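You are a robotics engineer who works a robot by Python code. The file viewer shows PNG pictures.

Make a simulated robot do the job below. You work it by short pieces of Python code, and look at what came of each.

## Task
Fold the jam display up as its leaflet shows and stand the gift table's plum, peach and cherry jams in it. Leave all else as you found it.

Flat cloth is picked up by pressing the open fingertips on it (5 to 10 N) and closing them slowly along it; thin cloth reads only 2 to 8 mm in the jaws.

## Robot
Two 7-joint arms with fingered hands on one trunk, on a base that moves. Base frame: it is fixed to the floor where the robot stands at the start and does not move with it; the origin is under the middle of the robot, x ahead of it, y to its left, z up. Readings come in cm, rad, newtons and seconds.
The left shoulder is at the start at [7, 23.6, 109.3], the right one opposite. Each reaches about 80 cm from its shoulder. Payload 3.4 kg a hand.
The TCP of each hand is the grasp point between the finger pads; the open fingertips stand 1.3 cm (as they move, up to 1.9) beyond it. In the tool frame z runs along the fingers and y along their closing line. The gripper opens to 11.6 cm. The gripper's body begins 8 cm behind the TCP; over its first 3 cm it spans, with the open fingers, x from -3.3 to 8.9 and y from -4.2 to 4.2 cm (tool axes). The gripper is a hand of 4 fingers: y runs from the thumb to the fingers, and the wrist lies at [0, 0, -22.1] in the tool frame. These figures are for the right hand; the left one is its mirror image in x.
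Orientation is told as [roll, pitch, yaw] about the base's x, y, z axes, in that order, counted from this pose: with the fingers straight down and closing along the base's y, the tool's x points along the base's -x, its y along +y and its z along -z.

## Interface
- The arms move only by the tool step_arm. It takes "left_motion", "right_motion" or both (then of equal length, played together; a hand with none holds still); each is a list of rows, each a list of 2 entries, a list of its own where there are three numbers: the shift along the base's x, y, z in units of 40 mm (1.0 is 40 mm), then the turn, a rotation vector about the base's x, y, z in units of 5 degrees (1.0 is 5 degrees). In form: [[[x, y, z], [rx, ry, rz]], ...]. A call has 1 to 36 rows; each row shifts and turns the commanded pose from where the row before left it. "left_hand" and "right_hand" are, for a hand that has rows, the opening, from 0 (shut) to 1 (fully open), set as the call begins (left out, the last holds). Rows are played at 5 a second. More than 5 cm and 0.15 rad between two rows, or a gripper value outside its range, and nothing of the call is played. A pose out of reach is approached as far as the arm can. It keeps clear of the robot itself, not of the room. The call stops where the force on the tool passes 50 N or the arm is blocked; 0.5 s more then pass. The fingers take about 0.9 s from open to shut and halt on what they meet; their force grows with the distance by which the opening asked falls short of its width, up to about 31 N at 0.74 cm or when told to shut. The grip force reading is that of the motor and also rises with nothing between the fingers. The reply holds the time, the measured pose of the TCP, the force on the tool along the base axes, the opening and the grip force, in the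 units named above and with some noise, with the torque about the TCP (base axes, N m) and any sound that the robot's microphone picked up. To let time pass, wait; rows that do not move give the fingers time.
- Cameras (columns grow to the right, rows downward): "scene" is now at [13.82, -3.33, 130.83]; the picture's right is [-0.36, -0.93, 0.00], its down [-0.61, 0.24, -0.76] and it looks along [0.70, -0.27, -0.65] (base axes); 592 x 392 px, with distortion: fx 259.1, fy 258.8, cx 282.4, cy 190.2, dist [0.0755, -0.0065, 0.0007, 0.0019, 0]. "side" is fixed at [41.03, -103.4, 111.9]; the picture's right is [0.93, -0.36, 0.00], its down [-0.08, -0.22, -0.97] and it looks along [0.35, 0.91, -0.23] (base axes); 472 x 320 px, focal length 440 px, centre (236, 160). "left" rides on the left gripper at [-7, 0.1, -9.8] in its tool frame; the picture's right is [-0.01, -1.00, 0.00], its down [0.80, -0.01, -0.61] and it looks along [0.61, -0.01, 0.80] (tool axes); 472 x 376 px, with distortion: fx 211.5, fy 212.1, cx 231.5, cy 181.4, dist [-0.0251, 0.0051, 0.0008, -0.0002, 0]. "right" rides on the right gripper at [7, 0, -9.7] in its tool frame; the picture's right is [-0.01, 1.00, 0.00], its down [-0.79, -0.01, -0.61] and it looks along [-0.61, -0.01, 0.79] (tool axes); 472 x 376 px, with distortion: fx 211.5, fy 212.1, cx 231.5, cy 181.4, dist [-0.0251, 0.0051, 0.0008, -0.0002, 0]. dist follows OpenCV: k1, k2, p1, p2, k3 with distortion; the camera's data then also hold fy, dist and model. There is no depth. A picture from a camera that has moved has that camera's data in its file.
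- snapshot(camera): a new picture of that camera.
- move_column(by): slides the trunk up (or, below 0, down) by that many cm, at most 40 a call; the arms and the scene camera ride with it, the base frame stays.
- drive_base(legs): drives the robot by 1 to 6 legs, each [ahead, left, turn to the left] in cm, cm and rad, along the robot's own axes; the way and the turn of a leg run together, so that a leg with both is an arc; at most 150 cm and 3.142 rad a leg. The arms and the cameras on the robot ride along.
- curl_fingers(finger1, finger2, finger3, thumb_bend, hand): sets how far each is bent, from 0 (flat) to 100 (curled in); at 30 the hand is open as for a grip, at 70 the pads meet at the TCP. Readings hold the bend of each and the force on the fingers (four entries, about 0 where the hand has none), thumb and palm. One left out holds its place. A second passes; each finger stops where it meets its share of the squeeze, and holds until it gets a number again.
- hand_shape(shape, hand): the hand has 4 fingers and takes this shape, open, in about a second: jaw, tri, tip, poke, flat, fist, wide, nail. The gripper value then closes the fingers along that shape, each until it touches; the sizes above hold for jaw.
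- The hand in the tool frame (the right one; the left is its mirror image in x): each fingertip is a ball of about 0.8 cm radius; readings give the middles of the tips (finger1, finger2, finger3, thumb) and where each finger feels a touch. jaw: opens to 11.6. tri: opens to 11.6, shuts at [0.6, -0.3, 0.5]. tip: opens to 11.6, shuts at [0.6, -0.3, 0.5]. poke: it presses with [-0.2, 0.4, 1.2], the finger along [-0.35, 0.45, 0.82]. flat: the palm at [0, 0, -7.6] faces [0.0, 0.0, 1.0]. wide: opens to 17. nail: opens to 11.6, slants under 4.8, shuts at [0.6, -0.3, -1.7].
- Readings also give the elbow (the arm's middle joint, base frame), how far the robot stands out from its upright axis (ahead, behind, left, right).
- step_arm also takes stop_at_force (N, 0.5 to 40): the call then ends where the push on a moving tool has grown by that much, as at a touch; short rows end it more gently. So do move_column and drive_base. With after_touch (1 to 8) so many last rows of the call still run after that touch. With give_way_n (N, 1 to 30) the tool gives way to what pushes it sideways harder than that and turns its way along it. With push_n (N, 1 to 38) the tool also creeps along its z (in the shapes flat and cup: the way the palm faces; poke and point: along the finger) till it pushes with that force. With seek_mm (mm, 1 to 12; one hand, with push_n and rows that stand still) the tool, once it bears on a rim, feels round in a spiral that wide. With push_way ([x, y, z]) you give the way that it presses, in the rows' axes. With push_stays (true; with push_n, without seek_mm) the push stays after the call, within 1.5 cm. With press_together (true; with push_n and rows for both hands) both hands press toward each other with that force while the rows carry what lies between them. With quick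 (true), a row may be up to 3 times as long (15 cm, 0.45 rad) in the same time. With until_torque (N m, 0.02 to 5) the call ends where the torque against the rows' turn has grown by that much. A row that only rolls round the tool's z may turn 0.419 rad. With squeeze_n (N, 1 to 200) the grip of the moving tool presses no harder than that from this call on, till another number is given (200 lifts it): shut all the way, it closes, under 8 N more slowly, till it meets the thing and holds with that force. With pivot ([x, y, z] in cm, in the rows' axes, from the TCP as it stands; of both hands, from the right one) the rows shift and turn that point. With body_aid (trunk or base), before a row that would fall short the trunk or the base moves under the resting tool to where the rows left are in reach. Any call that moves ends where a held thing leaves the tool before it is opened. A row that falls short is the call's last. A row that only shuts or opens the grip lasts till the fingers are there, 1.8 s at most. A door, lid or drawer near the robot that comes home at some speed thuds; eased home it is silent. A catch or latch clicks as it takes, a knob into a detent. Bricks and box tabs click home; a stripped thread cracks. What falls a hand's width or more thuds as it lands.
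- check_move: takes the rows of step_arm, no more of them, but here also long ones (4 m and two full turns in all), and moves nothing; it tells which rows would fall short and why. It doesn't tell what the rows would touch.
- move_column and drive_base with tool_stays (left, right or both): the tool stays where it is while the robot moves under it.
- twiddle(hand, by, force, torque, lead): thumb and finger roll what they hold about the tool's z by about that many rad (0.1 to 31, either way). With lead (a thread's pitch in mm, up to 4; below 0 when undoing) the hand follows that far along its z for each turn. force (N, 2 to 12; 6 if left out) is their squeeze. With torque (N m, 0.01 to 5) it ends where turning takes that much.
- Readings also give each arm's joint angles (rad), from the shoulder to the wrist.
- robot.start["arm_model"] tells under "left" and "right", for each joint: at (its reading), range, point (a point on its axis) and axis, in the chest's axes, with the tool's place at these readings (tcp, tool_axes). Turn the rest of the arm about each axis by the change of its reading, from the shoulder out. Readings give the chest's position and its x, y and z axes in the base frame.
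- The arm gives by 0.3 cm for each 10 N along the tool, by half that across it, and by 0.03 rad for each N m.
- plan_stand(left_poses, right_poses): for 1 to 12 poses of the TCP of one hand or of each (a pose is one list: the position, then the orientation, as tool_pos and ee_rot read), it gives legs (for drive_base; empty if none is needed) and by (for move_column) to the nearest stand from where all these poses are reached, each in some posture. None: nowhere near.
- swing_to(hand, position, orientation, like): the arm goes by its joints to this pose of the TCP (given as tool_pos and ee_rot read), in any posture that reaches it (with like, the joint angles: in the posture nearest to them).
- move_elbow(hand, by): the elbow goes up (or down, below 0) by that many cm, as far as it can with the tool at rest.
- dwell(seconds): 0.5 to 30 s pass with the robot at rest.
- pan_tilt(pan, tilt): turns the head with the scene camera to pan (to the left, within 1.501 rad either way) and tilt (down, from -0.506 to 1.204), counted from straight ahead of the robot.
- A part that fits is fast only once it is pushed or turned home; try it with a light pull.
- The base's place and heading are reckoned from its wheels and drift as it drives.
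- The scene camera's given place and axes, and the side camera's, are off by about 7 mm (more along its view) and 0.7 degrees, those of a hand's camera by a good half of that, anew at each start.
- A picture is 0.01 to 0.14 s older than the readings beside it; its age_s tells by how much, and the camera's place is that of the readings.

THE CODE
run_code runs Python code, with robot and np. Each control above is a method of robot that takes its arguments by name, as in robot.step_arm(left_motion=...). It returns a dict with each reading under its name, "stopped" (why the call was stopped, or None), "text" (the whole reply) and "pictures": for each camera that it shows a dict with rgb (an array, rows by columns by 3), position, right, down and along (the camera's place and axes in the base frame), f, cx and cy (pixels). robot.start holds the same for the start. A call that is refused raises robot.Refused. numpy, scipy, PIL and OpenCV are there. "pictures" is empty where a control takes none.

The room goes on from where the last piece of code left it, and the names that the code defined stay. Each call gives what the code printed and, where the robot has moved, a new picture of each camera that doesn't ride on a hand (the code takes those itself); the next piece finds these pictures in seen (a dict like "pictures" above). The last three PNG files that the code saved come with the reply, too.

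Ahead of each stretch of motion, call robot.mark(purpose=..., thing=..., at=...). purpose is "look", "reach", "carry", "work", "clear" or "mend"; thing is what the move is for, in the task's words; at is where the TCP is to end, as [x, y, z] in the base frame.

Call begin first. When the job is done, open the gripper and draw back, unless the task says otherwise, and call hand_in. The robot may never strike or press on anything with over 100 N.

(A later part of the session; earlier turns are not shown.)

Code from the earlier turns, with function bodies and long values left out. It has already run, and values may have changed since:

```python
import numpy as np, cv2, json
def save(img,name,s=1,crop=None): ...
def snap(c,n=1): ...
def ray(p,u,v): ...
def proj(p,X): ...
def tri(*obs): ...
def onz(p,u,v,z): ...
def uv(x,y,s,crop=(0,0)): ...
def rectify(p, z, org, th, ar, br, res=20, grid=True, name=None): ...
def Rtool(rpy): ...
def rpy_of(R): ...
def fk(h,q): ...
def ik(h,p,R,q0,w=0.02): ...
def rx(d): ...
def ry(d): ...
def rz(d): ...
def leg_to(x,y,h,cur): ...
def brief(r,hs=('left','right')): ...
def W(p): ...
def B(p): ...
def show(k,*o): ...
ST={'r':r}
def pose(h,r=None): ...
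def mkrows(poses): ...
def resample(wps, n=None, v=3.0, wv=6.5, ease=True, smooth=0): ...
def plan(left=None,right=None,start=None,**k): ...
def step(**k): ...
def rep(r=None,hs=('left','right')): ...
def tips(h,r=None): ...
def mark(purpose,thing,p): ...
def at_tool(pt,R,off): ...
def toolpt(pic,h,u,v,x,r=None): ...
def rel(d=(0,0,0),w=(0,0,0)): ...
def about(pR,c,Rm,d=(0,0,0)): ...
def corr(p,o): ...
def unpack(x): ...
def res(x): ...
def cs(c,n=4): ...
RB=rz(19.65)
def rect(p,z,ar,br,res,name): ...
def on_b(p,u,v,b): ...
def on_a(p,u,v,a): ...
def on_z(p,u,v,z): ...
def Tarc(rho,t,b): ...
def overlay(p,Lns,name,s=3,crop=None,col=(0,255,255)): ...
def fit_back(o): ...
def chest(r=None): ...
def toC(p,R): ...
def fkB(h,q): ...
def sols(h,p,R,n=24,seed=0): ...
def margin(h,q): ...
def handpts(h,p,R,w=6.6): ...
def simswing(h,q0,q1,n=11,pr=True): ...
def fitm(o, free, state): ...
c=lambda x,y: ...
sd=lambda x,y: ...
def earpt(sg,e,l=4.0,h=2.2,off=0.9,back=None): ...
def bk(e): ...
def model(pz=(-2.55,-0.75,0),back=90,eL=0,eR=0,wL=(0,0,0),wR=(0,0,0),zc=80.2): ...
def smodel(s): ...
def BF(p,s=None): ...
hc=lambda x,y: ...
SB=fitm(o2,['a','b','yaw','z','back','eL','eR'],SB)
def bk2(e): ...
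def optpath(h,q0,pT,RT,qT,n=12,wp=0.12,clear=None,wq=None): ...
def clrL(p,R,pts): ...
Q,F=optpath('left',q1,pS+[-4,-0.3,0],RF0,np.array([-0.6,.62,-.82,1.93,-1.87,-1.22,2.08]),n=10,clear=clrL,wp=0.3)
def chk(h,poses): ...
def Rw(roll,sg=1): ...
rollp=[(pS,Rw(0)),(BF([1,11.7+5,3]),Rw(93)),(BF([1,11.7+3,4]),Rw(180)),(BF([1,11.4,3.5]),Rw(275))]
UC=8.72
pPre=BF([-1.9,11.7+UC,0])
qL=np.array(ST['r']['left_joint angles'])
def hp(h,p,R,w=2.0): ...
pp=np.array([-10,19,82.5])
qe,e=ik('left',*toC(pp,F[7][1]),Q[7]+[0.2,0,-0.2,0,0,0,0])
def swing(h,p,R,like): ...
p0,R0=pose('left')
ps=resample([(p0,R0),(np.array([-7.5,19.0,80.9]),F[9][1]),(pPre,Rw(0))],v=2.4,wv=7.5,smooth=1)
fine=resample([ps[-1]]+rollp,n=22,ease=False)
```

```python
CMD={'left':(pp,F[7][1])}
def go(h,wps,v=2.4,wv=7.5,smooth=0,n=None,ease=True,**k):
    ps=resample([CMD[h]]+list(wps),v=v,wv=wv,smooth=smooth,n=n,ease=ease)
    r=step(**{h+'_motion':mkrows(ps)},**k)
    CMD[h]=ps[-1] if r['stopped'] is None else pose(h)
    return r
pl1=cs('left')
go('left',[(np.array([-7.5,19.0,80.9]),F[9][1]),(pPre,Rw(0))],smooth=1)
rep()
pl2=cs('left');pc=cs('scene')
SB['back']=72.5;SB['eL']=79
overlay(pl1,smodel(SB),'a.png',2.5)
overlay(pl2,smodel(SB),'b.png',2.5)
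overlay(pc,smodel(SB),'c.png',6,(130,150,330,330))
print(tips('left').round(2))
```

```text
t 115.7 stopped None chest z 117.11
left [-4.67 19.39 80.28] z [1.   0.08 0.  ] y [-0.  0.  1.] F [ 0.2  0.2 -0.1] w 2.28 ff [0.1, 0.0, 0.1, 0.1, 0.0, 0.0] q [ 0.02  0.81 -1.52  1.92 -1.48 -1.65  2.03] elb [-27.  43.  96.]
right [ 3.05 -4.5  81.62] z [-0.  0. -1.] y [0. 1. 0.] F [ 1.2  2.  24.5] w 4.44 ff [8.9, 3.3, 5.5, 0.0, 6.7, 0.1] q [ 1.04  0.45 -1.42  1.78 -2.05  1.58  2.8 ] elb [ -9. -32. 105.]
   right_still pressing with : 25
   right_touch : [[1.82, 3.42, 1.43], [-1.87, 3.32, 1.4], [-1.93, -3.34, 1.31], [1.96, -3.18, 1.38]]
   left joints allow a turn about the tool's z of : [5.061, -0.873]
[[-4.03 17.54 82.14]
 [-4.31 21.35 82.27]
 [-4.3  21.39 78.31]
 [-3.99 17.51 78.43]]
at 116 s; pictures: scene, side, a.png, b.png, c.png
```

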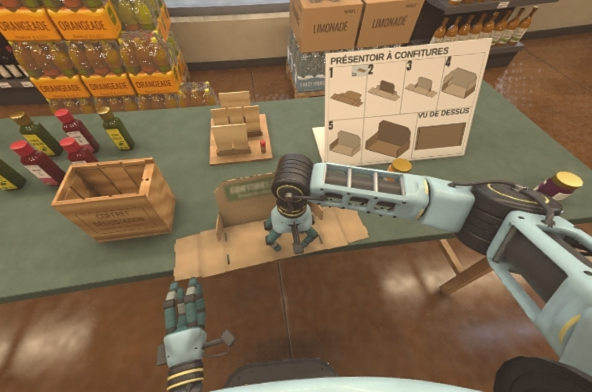

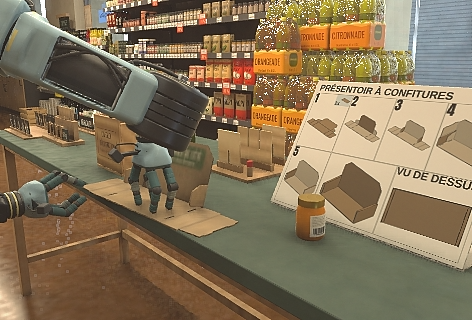

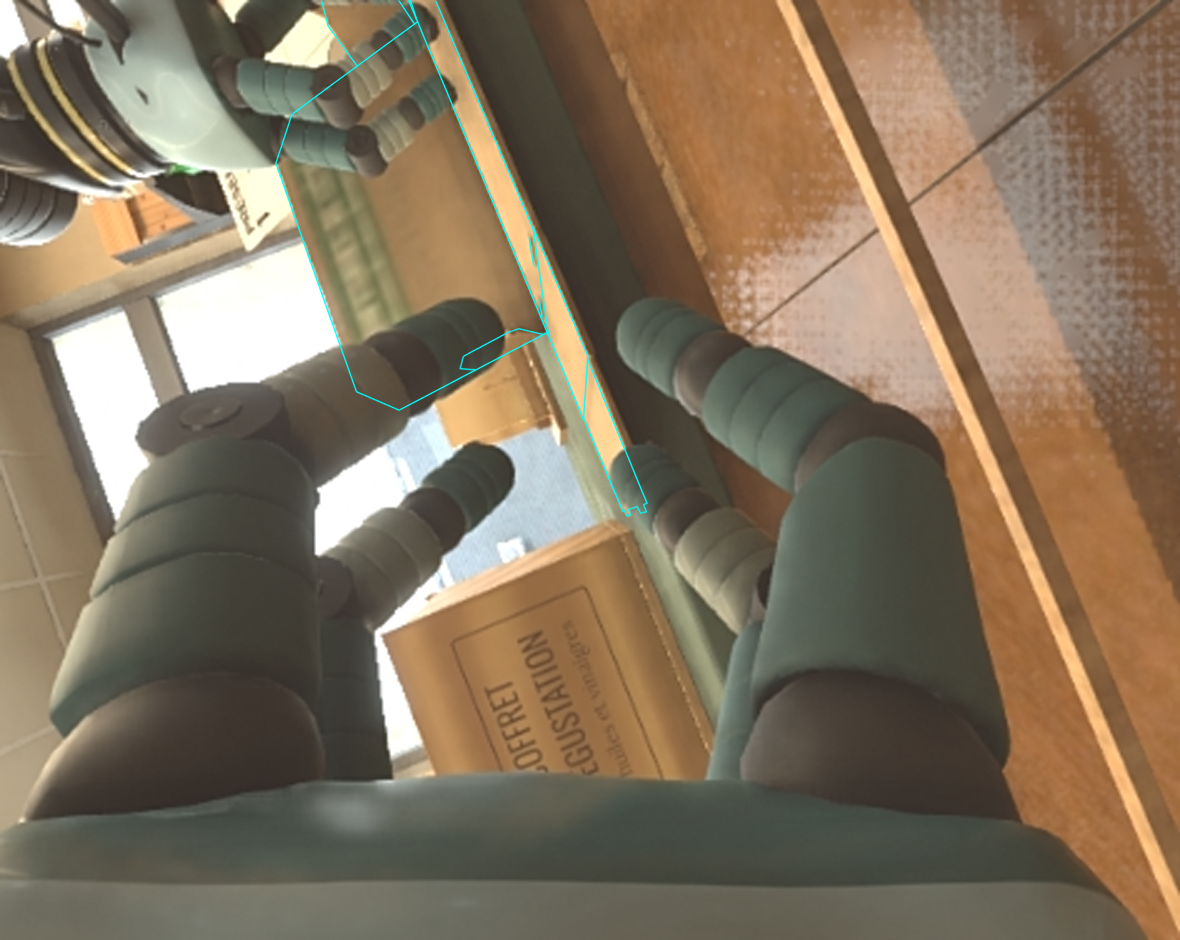

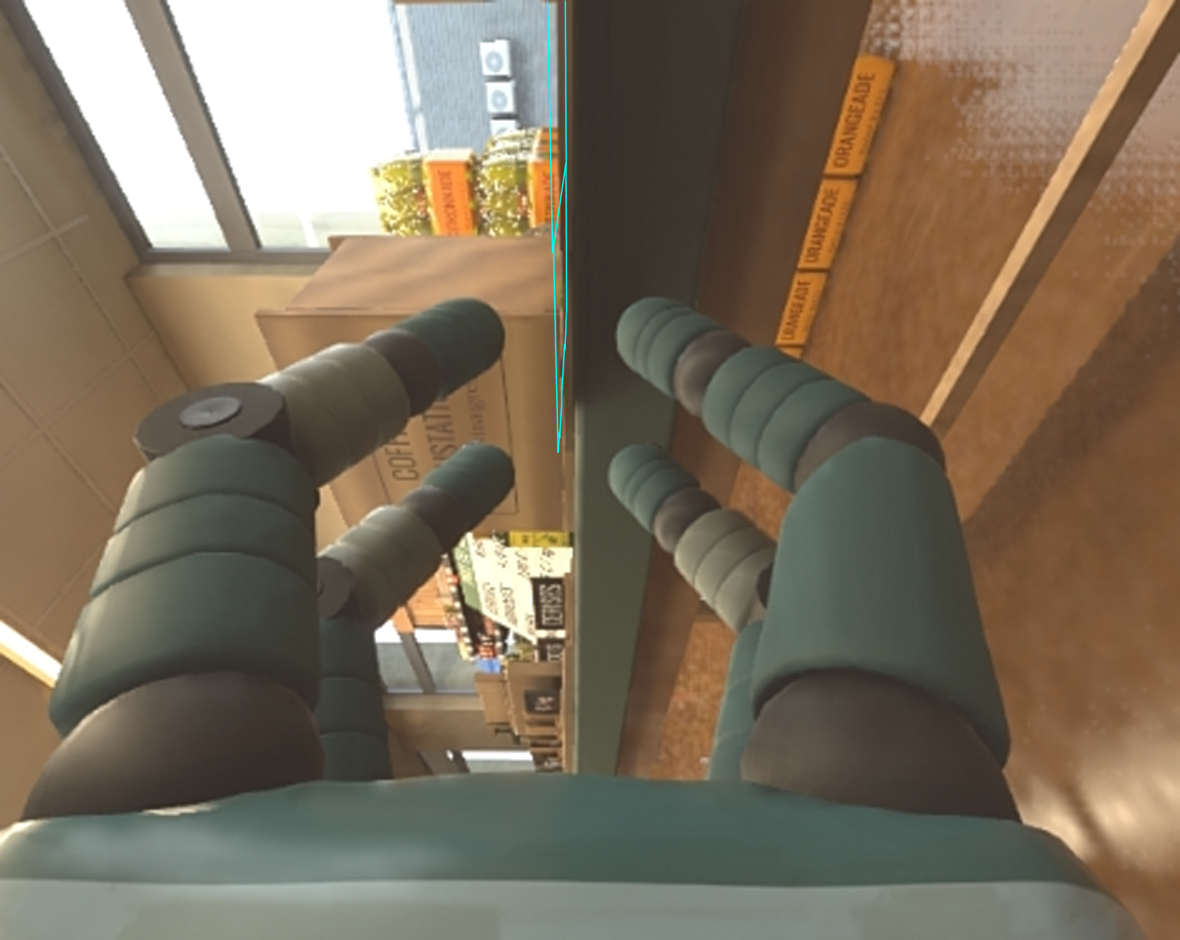

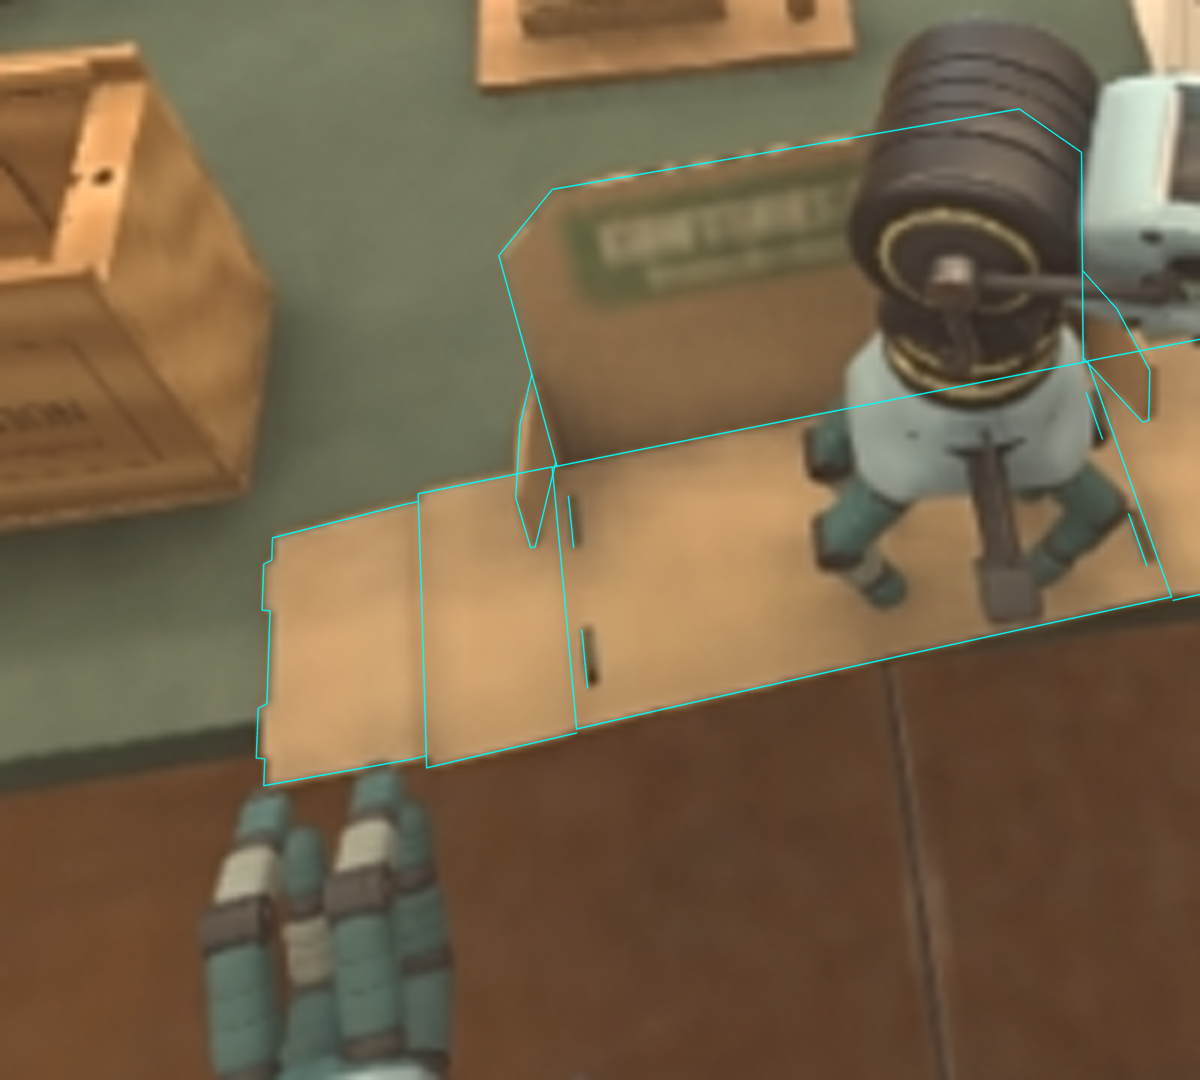

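```python
def dots(pts,r=0.8):
    L={}
    for i,p in enumerate(pts):
        L['a%d'%i]=np.array([p+r*np.array([np.cos(t),np.sin(t),0]) for t in np.linspace(0,2*np.pi,13)])
    return L
M=smodel(SB);M.update(dots(tips('left')))
overlay(pc,M,'c.png',12,(160,230,250,310))
im=np.clip((pl2['rgb'].astype(float)/255)**0.6*255,0,255).astype(np.uint8)
save(im,'a.png',8,(180,80,280,220))
for z in (80.0,80.1,80.2,80.3):
    print(z,(proj(pl2,np.array([W([-2.4,17,z]),W([-2.5,21.8,z]),W([0.2,25,z])]))-[180,80]+0.5)*8-0.5)
```

```text
80.0 [[358.08130837 248.52452331]
 [365.11489325 787.61057668]
 [374.54522849 844.59556271]]
80.1 [[343.46702522 248.37944481]
 [353.5906376  787.50197868]
 [365.55934968 844.5114394 ]]
80.2 [[328.85258888 248.23660718]
 [342.06621121 787.39356726]
 [356.57331478 844.42734857]]
80.3 [[314.23815691 248.09601018]
 [330.54169436 787.28534318]
 [347.58716187 844.34329059]]
at 116 s; pictures: c.png, a.png
```

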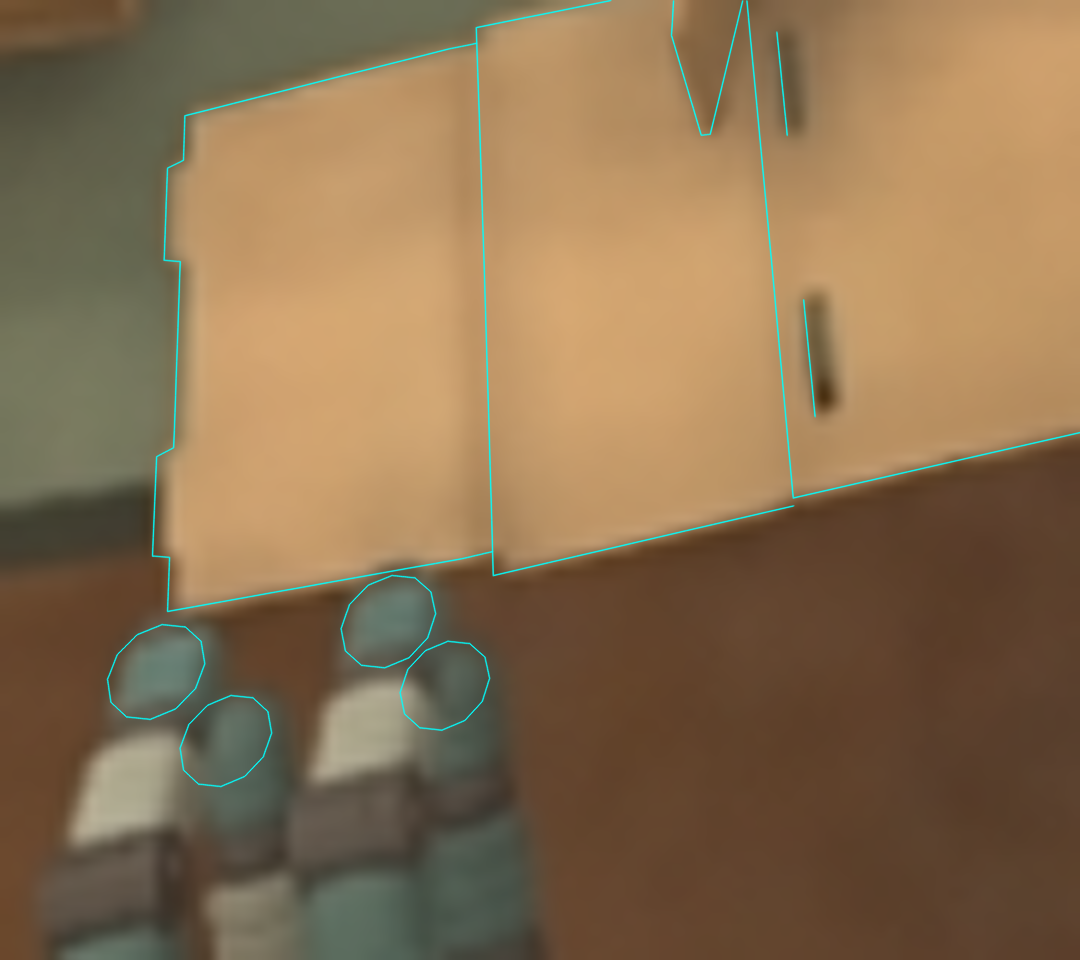

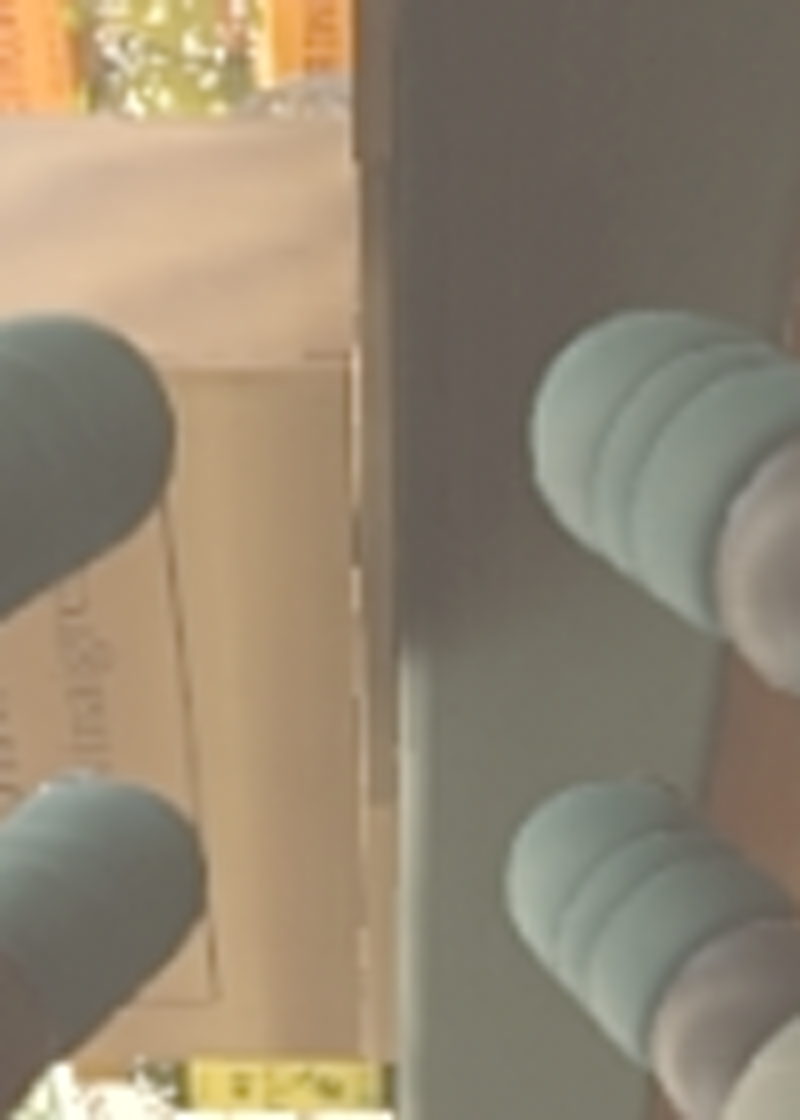

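```python
ZW={1:-0.17,-1:-0.17}
def dv(a): return np.array([np.cos(np.radians(a)),np.sin(np.radians(a))])
def flap_uz(th,ph,r,n=0):   # n>0: outside face (underside when flat)
    return 5.45*dv(th)+0.55*dv(th+ph/2)+r*dv(th+ph)+n*dv(th+ph-90)
def wall_uz(th,w,n=0): return w*dv(th)+n*dv(th-90)
def UZ(uz,t,sg=1): return BF([t,sg*(11.7+uz[0]),uz[1]+ZW[sg]])
def s1pose(th,ph,t=1.0,sg=1,r=2.72): return (UZ(flap_uz(th,ph,r),t,sg),Rw(th+ph,sg))
mark('reach','left side wall of the jam display',s1pose(0,0)[0])
go('left',[(UZ((UC,0),-1.0),Rw(0)),s1pose(0,0)],v=1.0,stop_at_force=6)
rep(hs=('left',))
pl=cs('left'); overlay(pl,smodel(SB),'a.png',2.5)
pc=cs('scene');M=smodel(SB);M.update(dots(tips('left')))
overlay(pc,M,'c.png',12,(160,220,250,300))
```

```text
t 117.5 stopped None chest z 117.22
left [-1.85 19.48 80.03] z [1.   0.08 0.  ] y [-0. -0.  1.] F [0.1 0.3 0. ] w 2.28 ff [0.1, 0.0, 0.0, 0.0, 0.1, 0.0] q [ 0.08  0.82 -1.51  1.9  -1.41 -1.6   2.04] elb [-26.  43.  96.]
   right_still pressing with : 25
   right_touch : [[1.86, 2.63, 1.33], [-1.8, 3.45, 1.26], [-1.76, -2.91, 1.4], [1.89, -3.54, 1.43]]
   left joints allow a turn about the tool's z of : [5.061, -0.873]
at 118 s; pictures: scene, side, a.png, c.png
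```

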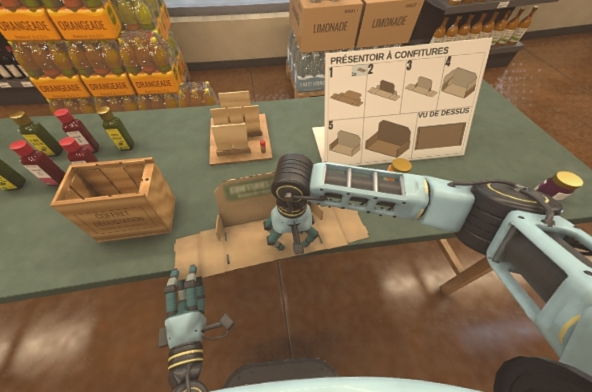

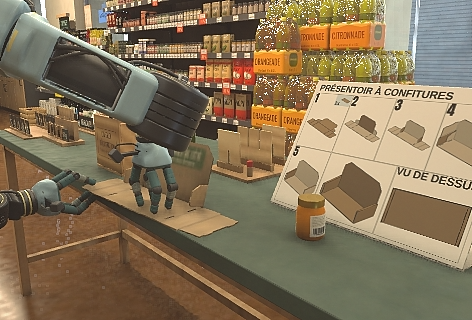

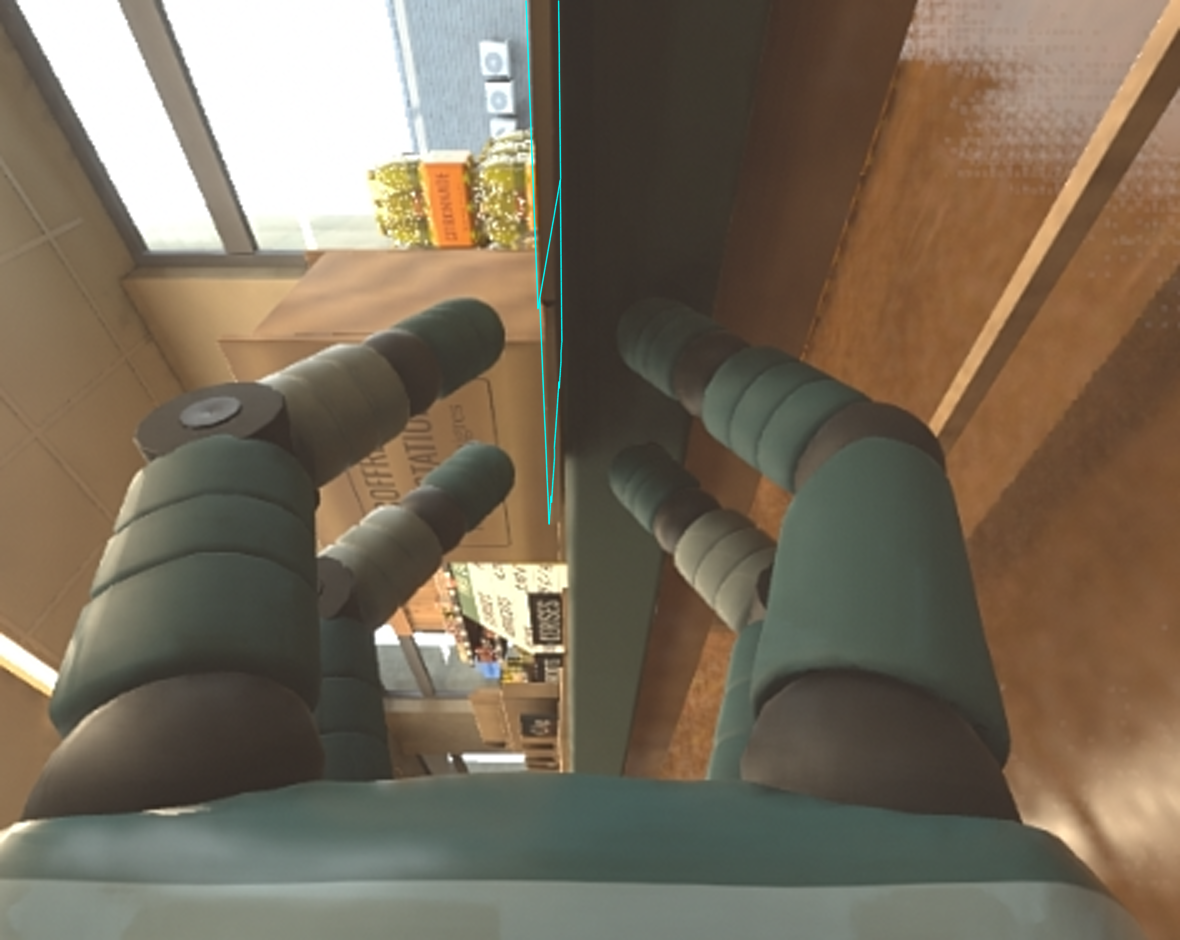

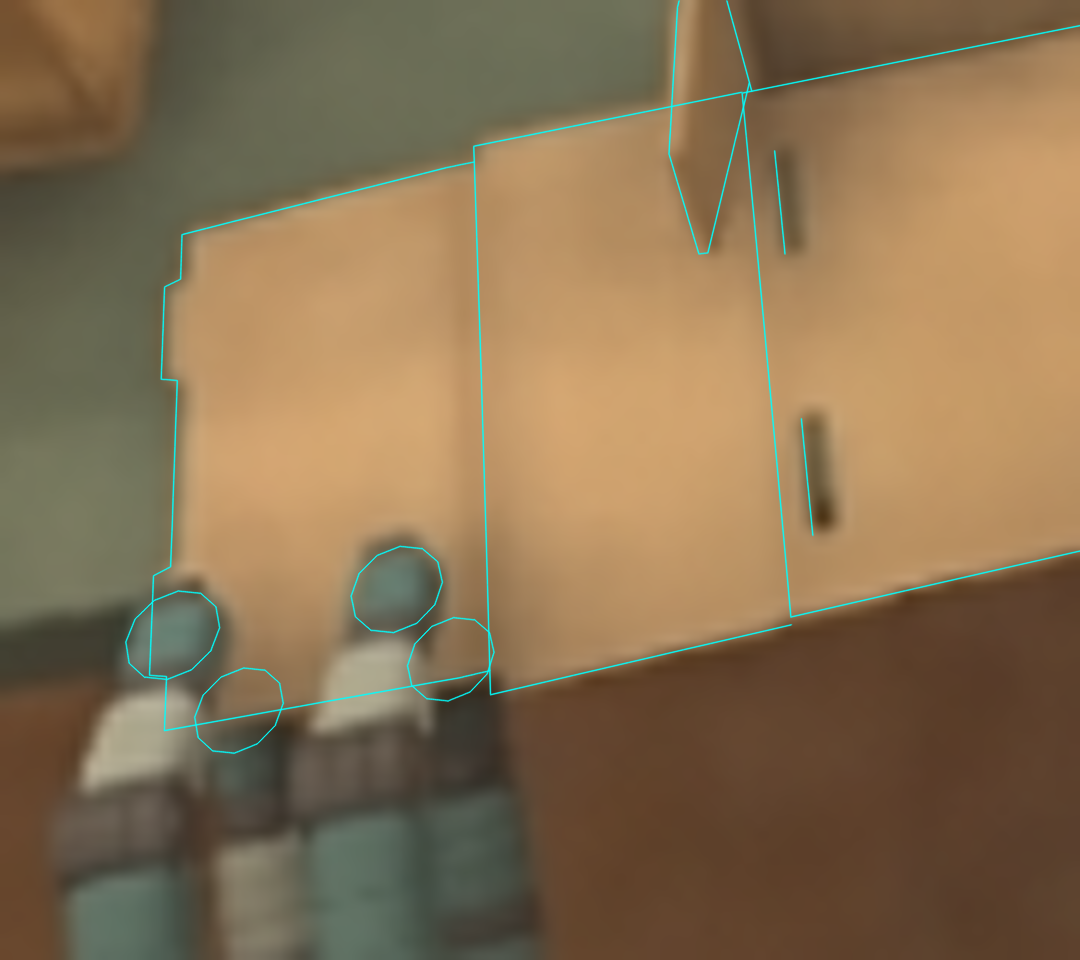

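```python
ZW[1]=-0.08
path=[s1pose(0,0),s1pose(0,0)]+[s1pose(th,ph) for th,ph in [(0.5,2),(1,7),(1.5,14),(2,21),(2.5,28),(3,35),(3.5,42),(4,47)]]
mark('work','left side wall of the jam display',s1pose(7,93)[0])
def run(h,path,**k):
    r=step(**{h+'_motion':mkrows([CMD[h]]+list(path))},**k)
    CMD[h]=path[-1] if r['stopped'] is None else pose(h)
    return r
run('left',path,left_hand=0.0,squeeze_n=20)
rep(); print(ST['r']['left_ft_torque'] if 'left_ft_torque' in ST['r'] else [k for k in ST['r']])
SB['tL']=4;SB['fL']=47
pl=cs('left'); overlay(pl,smodel(SB),'a.png',2.5)
pc=cs('scene');M=smodel(SB);M.update(dots(tips('left')))
overlay(pc,M,'c.png',8,(150,170,290,300))
```

```text
t 120.7 stopped None chest z 117.15
left [-1.65 18.58 82.72] z [1.   0.09 0.  ] y [ 0.07 -0.77  0.63] F [1.6 2.1 1.3] w 0.0 ff [19.2, 17.7, 19.9, 0.0, 17.3, 0.1] q [ 0.12  0.83 -1.53  2.01 -1.39 -1.63  1.07] elb [-25.  43.  97.]
right [ 2.96 -4.39 81.55] z [ 0. -0. -1.] y [-0.  1. -0.] F [ 0.6  3.8 25. ] w 4.43 ff [7.9, 2.7, 6.5, 0.0, 8.1, 0.0] q [ 1.04  0.45 -1.42  1.79 -2.05  1.59  2.8 ] elb [ -9. -32. 105.]
   left_touch : [[-1.9, 0.27, 0.44], [1.82, 0.2, 0.42], [1.91, -0.13, 0.48], [-1.85, -0.02, 0.39]]
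   right_still pressing with : 25
   right_touch : [[1.83, 3.68, 1.27], [-1.74, 2.89, 1.28], [-1.87, -3.5, 1.29], [1.86, -3.2, 1.28]]
   left joints allow a turn about the tool's z of : [4.014, -1.92]
['stopped', 'text', 't', 'left_tool_pos', 'left_ee_rot', 'left_ft_force', 'left_torque', 'left_width', 'left_finger_force', 'left_shape', 'left_bend', 'left_finger forces', 'left_fingertips', 'left_touch', 'left_joint angles', 'left_elbow', 'right_tool_pos', 'right_ee_rot', 'right_ft_force', 'right_still pressing with', 'right_torque', 'right_width', 'right_finger_force', 'right_shape', 'right_bend', 'right_finger forces', 'right_fingertips', 'right_touch', 'right_joint angles', 'right_elbow', "left joints allow a turn about the tool's z of", 'trunk travel left (down, up)', 'robot x, y, heading', 'stands out', 'chest position', 'chest axes', 'head pan, tilt', 'pictures']
at 121 s; pictures: scene, side, a.png, c.png
```

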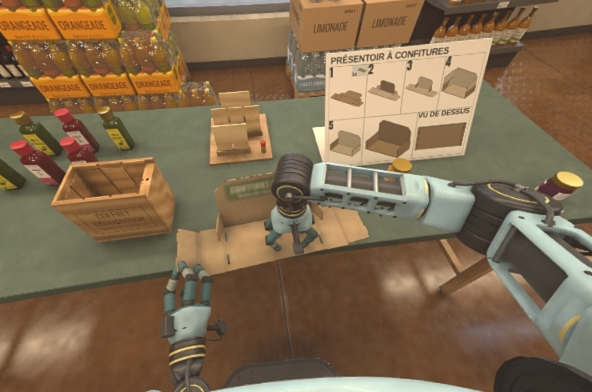

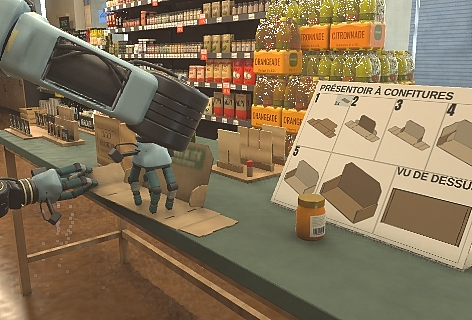

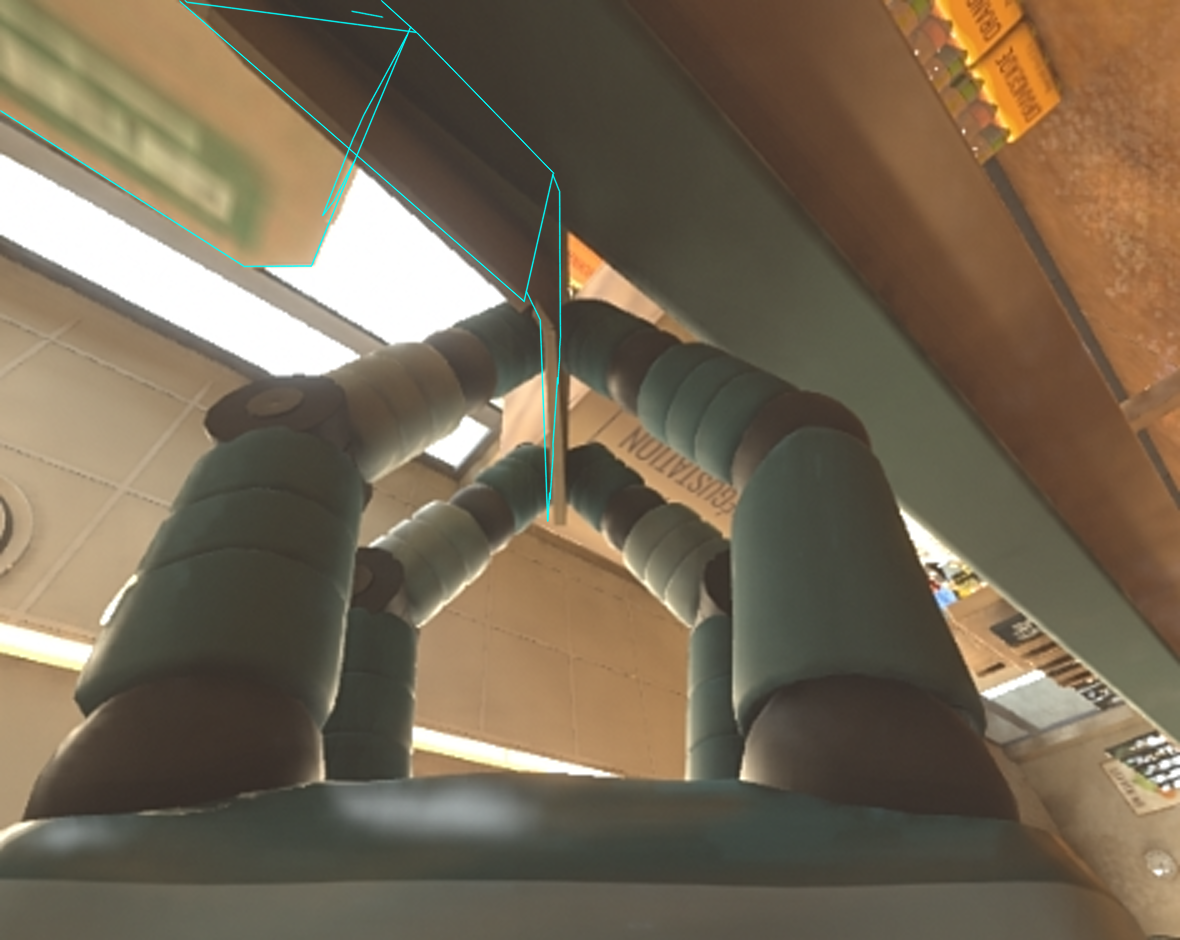

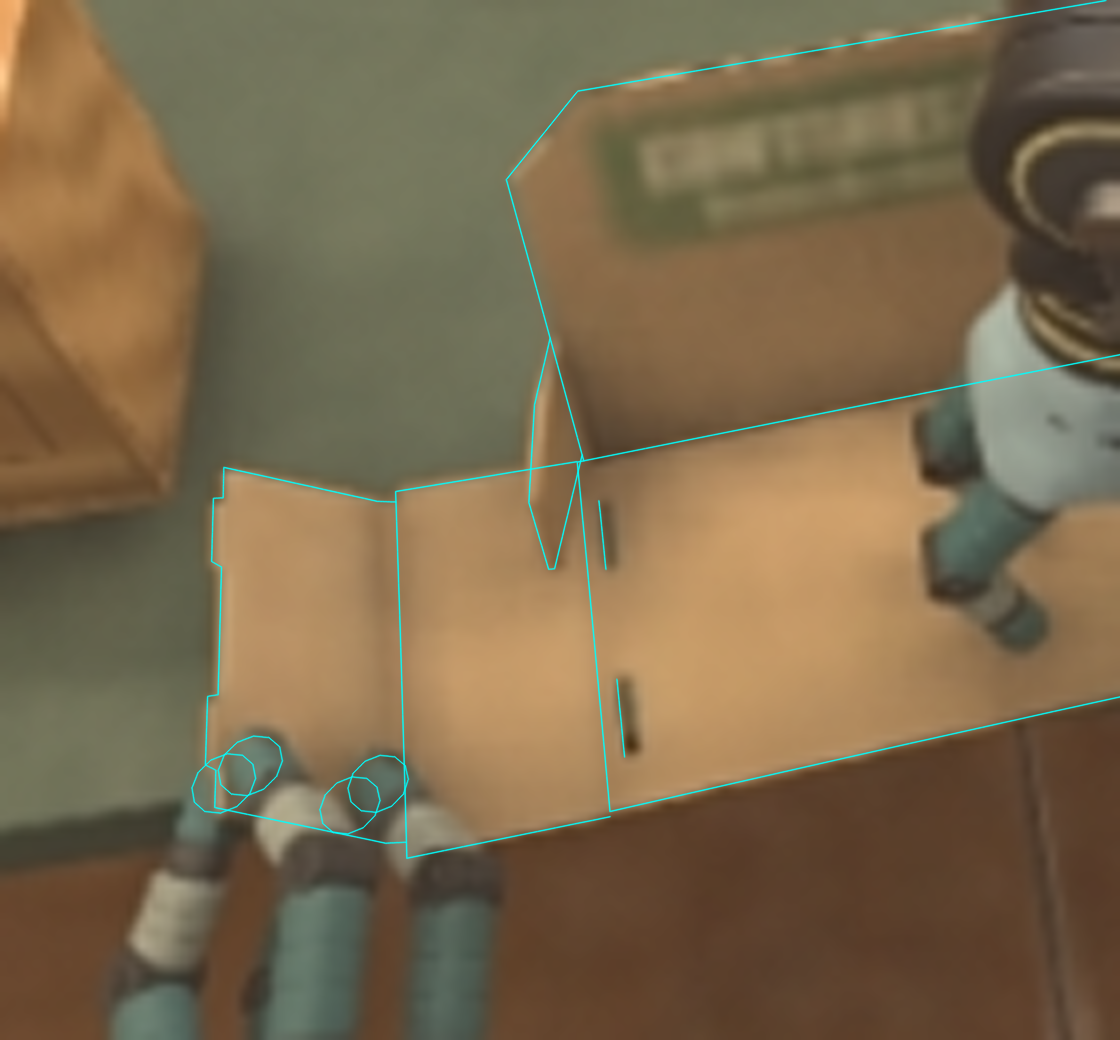

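```python
print((RB.T@np.array(ST['r']['left_torque'])).round(3))
path=[s1pose(th,ph) for th,ph in [(4.5,51),(5,58),(5.5,65),(6,72),(6.5,79),(7,86),(7.5,91),(8,94)]]
run('left',path)
rep(); print((RB.T@np.array(ST['r']['left_torque'])).round(3))
SB['tL']=8;SB['fL']=94
pl=cs('left'); overlay(pl,smodel(SB),'a.png',2.5)
pc=cs('scene');M=smodel(SB);M.update(dots(tips('left')))
overlay(pc,M,'c.png',8,(150,170,290,300))
```

```text
[-0.124 -0.051  0.04 ]
t 122.9 stopped None chest z 117.18
left [-1.42 16.24 84.13] z [1.   0.09 0.  ] y [ 0.08 -0.97 -0.21] F [0.6 5.1 1.8] w 0.0 ff [18.5, 17.9, 19.9, 0.0, 20.3, 0.0] q [ 0.16  0.77 -1.56  2.02 -1.37 -1.66  0.09] elb [-24.  42.  96.]
right [ 2.97 -4.38 81.53] z [ 0.  0. -1.] y [0. 1. 0.] F [ 0.4  1.7 24. ] w 4.68 ff [6.1, 4.9, 7.1, 0.1, 6.0, 0.0] q [ 1.04  0.45 -1.42  1.78 -2.05  1.58  2.8 ] elb [ -9. -32. 105.]
   left_touch : [[-1.85, 0.19, 0.41], [1.84, 0.26, 0.38], [1.88, -0.13, 0.57], [-1.97, -0.02, 0.44]]
   right_still pressing with : 25
   right_touch : [[1.81, 3.3, 1.34], [-1.9, 3.4, 1.35], [-1.91, -3.17, 1.3], [1.6, -3.48, 1.29]]
   left joints allow a turn about the tool's z of : [3.142, -2.793]
[ 0.025 -0.02   0.02 ]
at 123 s; pictures: scene, side, a.png, c.png
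```

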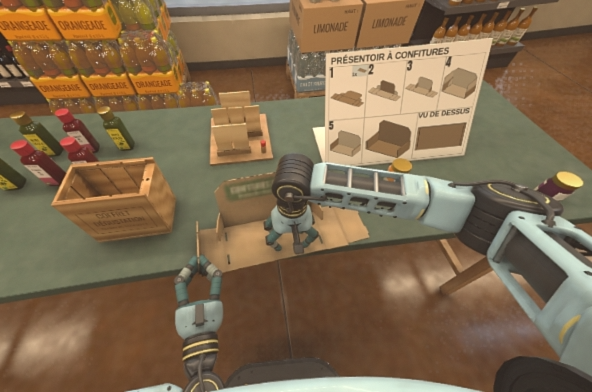

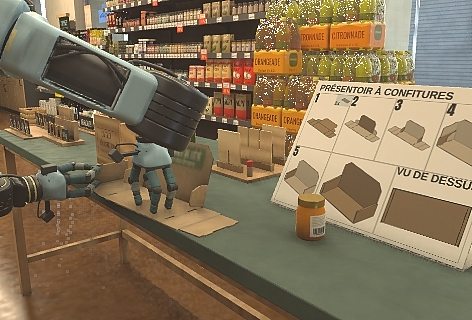

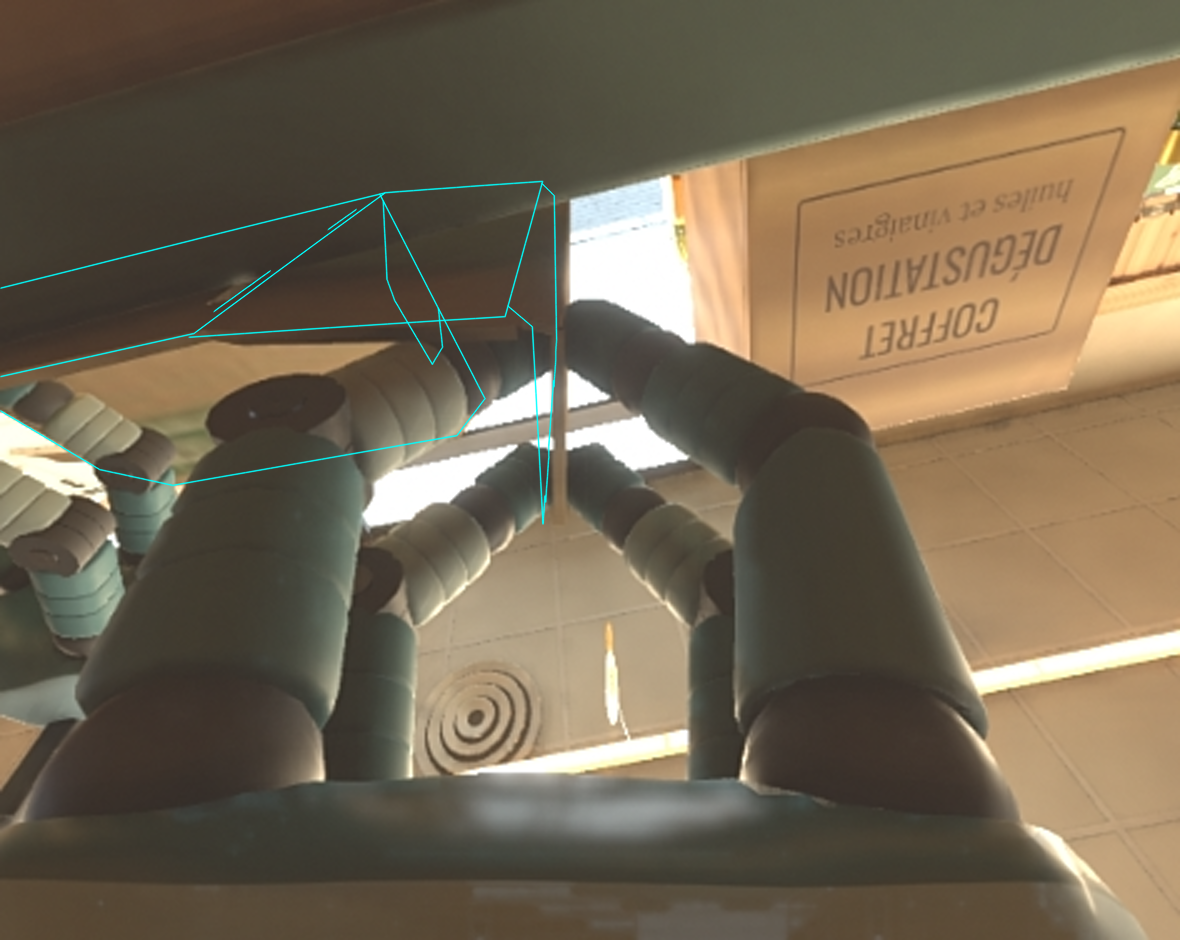

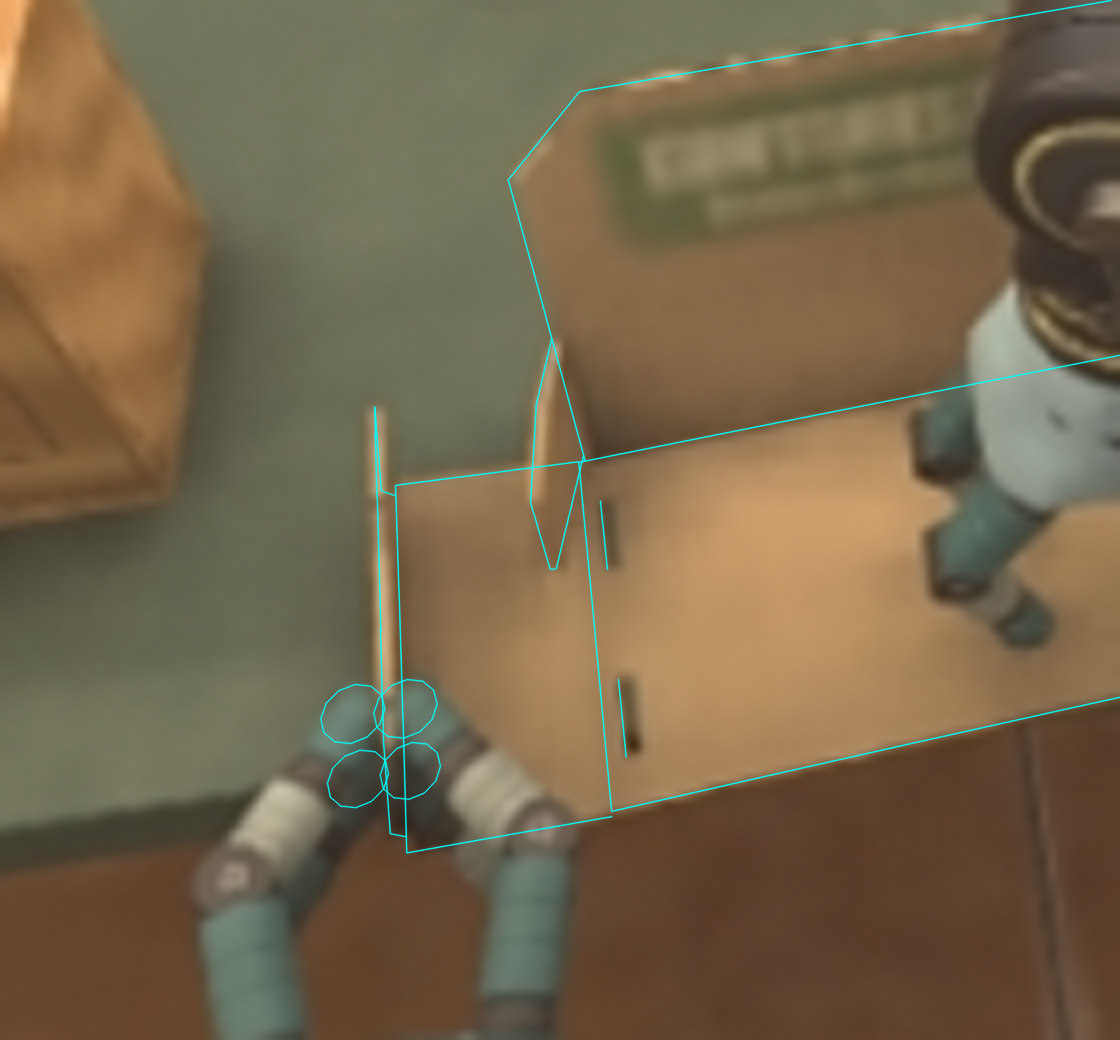

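```python
NN=0.92
def s2geo(th,ph,rb,op,gapA=0.0,psi=None):
    d=op+1.6
    Bp=flap_uz(th,ph,rb,NN)
    if psi is None:
        wB=Bp@dv(th); nB=Bp@dv(th+90)+NN+gapA
        w=wB-np.sqrt(max(d*d-nB*nB,0))
        A=wall_uz(th,w,NN+gapA); psi=np.degrees(np.arctan2(*(Bp-A)[::-1]))%360
    A=Bp-d*dv(psi)
    return A,Bp,psi
def s2pose(th,ph,rb,op,t=1.0,sg=1,gapA=0.0,psi=None,back=0.0):
    A,Bp,psi=s2geo(th,ph,rb,op,gapA,psi)
    return (UZ((A+Bp)/2-(1.9+back)*dv(psi+90),t,sg),Rw(psi+90,sg))
for th,ph,rb,op in [(3,48,3.2,3.3),(10,62,3.2,3.3),(16,80,3.2,3.3),(26,97,3.2,3.3),(45,106,3.2,3.3),(70,110,3.2,3.3),(90,116,3.2,3.3),(90,130,3.3,3.3),(90,130,3.3,2.9),(90,145,3.6,2.7),(90,165,4,1.8),(90,180,4,.75)]:
    A,Bp,psi=s2geo(th,ph,rb,op);print(th,ph,'A',A.round(2),'wA %.2f'%(A@dv(th)),'B',Bp.round(2),'psi %.0f'%psi,'TCP',s2pose(th,ph,rb,op)[0].round(2),'tip',flap_uz(th,ph,5.45).round(1))
pa=s1pose(7,88,t=-1.7); pb=s2pose(3,48,3.2,3.3,t=-1.7,back=0.55)
mark('reach','left side wall of the jam display',pb[0])
go('left',[s1pose(7.5,90,t=0.3),pa,pb],v=1.3,wv=7.5,left_hand=3.3/11.6)
rep()
SB['tL']=3;SB['fL']=48
pl=cs('left'); overlay(pl,smodel(SB),'a.png',2.5)
pc=cs('scene');M=smodel(SB);M.update(dots(tips('left')))
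overlay(pc,M,'c.png',8,(150,170,290,300))
```

```text
3 48 A [ 4.87 -0.67] wA 4.83 B [8.66 2.44] psi 39 TCP [-1.82 18.91 79.51] tip [9.4 4.8]
10 62 A [ 4.99 -0.05] wA 4.91 B [7.65 4.07] psi 57 TCP [-1.82 18.86 81.07] tip [7.5 6.5]
16 80 A [4.98 0.47] wA 4.92 B [6.13 5.24] psi 77 TCP [-1.77 18.34 82.51] tip [5.  7.4]
26 97 A [4.63 1.24] wA 4.71 B [4.07 6.1 ] psi 97 TCP [-1.68 17.19 83.98] tip [2.1 7.5]
45 106 A [3.73 2.43] wA 4.36 B [1.42 6.75] psi 118 TCP [-1.52 15.21 85.58] tip [-1.  7.]
70 110 A [2.27 3.56] wA 4.12 B [-1.65  6.49] psi 143 TCP [-1.28 12.41 86.64] tip [-3.9  5.6]
90 116 A [0.92 3.67] wA 3.67 B [-3.75  5.17] psi 162 TCP [-1.1  10.14 86.32] tip [-5.4  3.4]
90 130 A [0.92 2.42] wA 2.42 B [-3.62  4.27] psi 158 TCP [-1.11 10.34 85.2 ] tip [-4.7  2.2]
90 130 A [0.88 4.27] wA 4.27 B [-3.62  4.27] psi 180 TCP [-1.05  9.6  86.26] tip [-4.7  2.2]
90 145 A [0.92 2.63] wA 2.63 B [-3.34  3.19] psi 172 TCP [-1.09 10.01 84.89] tip [-3.7  1.2]
90 165 A [0.92 1.63] wA 1.63 B [-2.47  1.9 ] psi 175 TCP [-1.11 10.34 83.75] tip [-2.   0.3]
90 180 A [0.88 1.45] wA 1.45 B [-1.47  1.45] psi 180 TCP [-1.14 10.67 83.44] tip [-0.6  0. ]
t 125.3 stopped None chest z 117.36
left [-4.74 19.   79.22] z [1.   0.09 0.  ] y [ 0.07 -0.77 -0.63] F [ 0.1  0.7 -0.5] w 3.22 ff [0.1, 0.1, 0.0, 0.0, 0.0, 0.0] q [ 0.11  0.78 -1.62  1.86 -1.42 -1.7  -0.2 ] elb [-25.  43.  96.]
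right [ 2.82 -4.39 81.53] z [-0. -0. -1.] y [-0.  1. -0.] F [ 0.   0.3 25.3] w 4.6 ff [3.3, 6.7, 2.6, 0.0, 12.1, 0.1] q [ 1.04  0.45 -1.42  1.78 -2.05  1.59  2.8 ] elb [ -9. -32. 105.]
   right_still pressing with : 25
   right_touch : [[1.79, 3.54, 1.31], [-1.89, 3.27, 1.28], [-1.83, -3.27, 1.27], [2.03, -3.33, 1.35]]
   left joints allow a turn about the tool's z of : [2.793, -3.142]
at 125 s; pictures: scene, side, a.png, c.png
```

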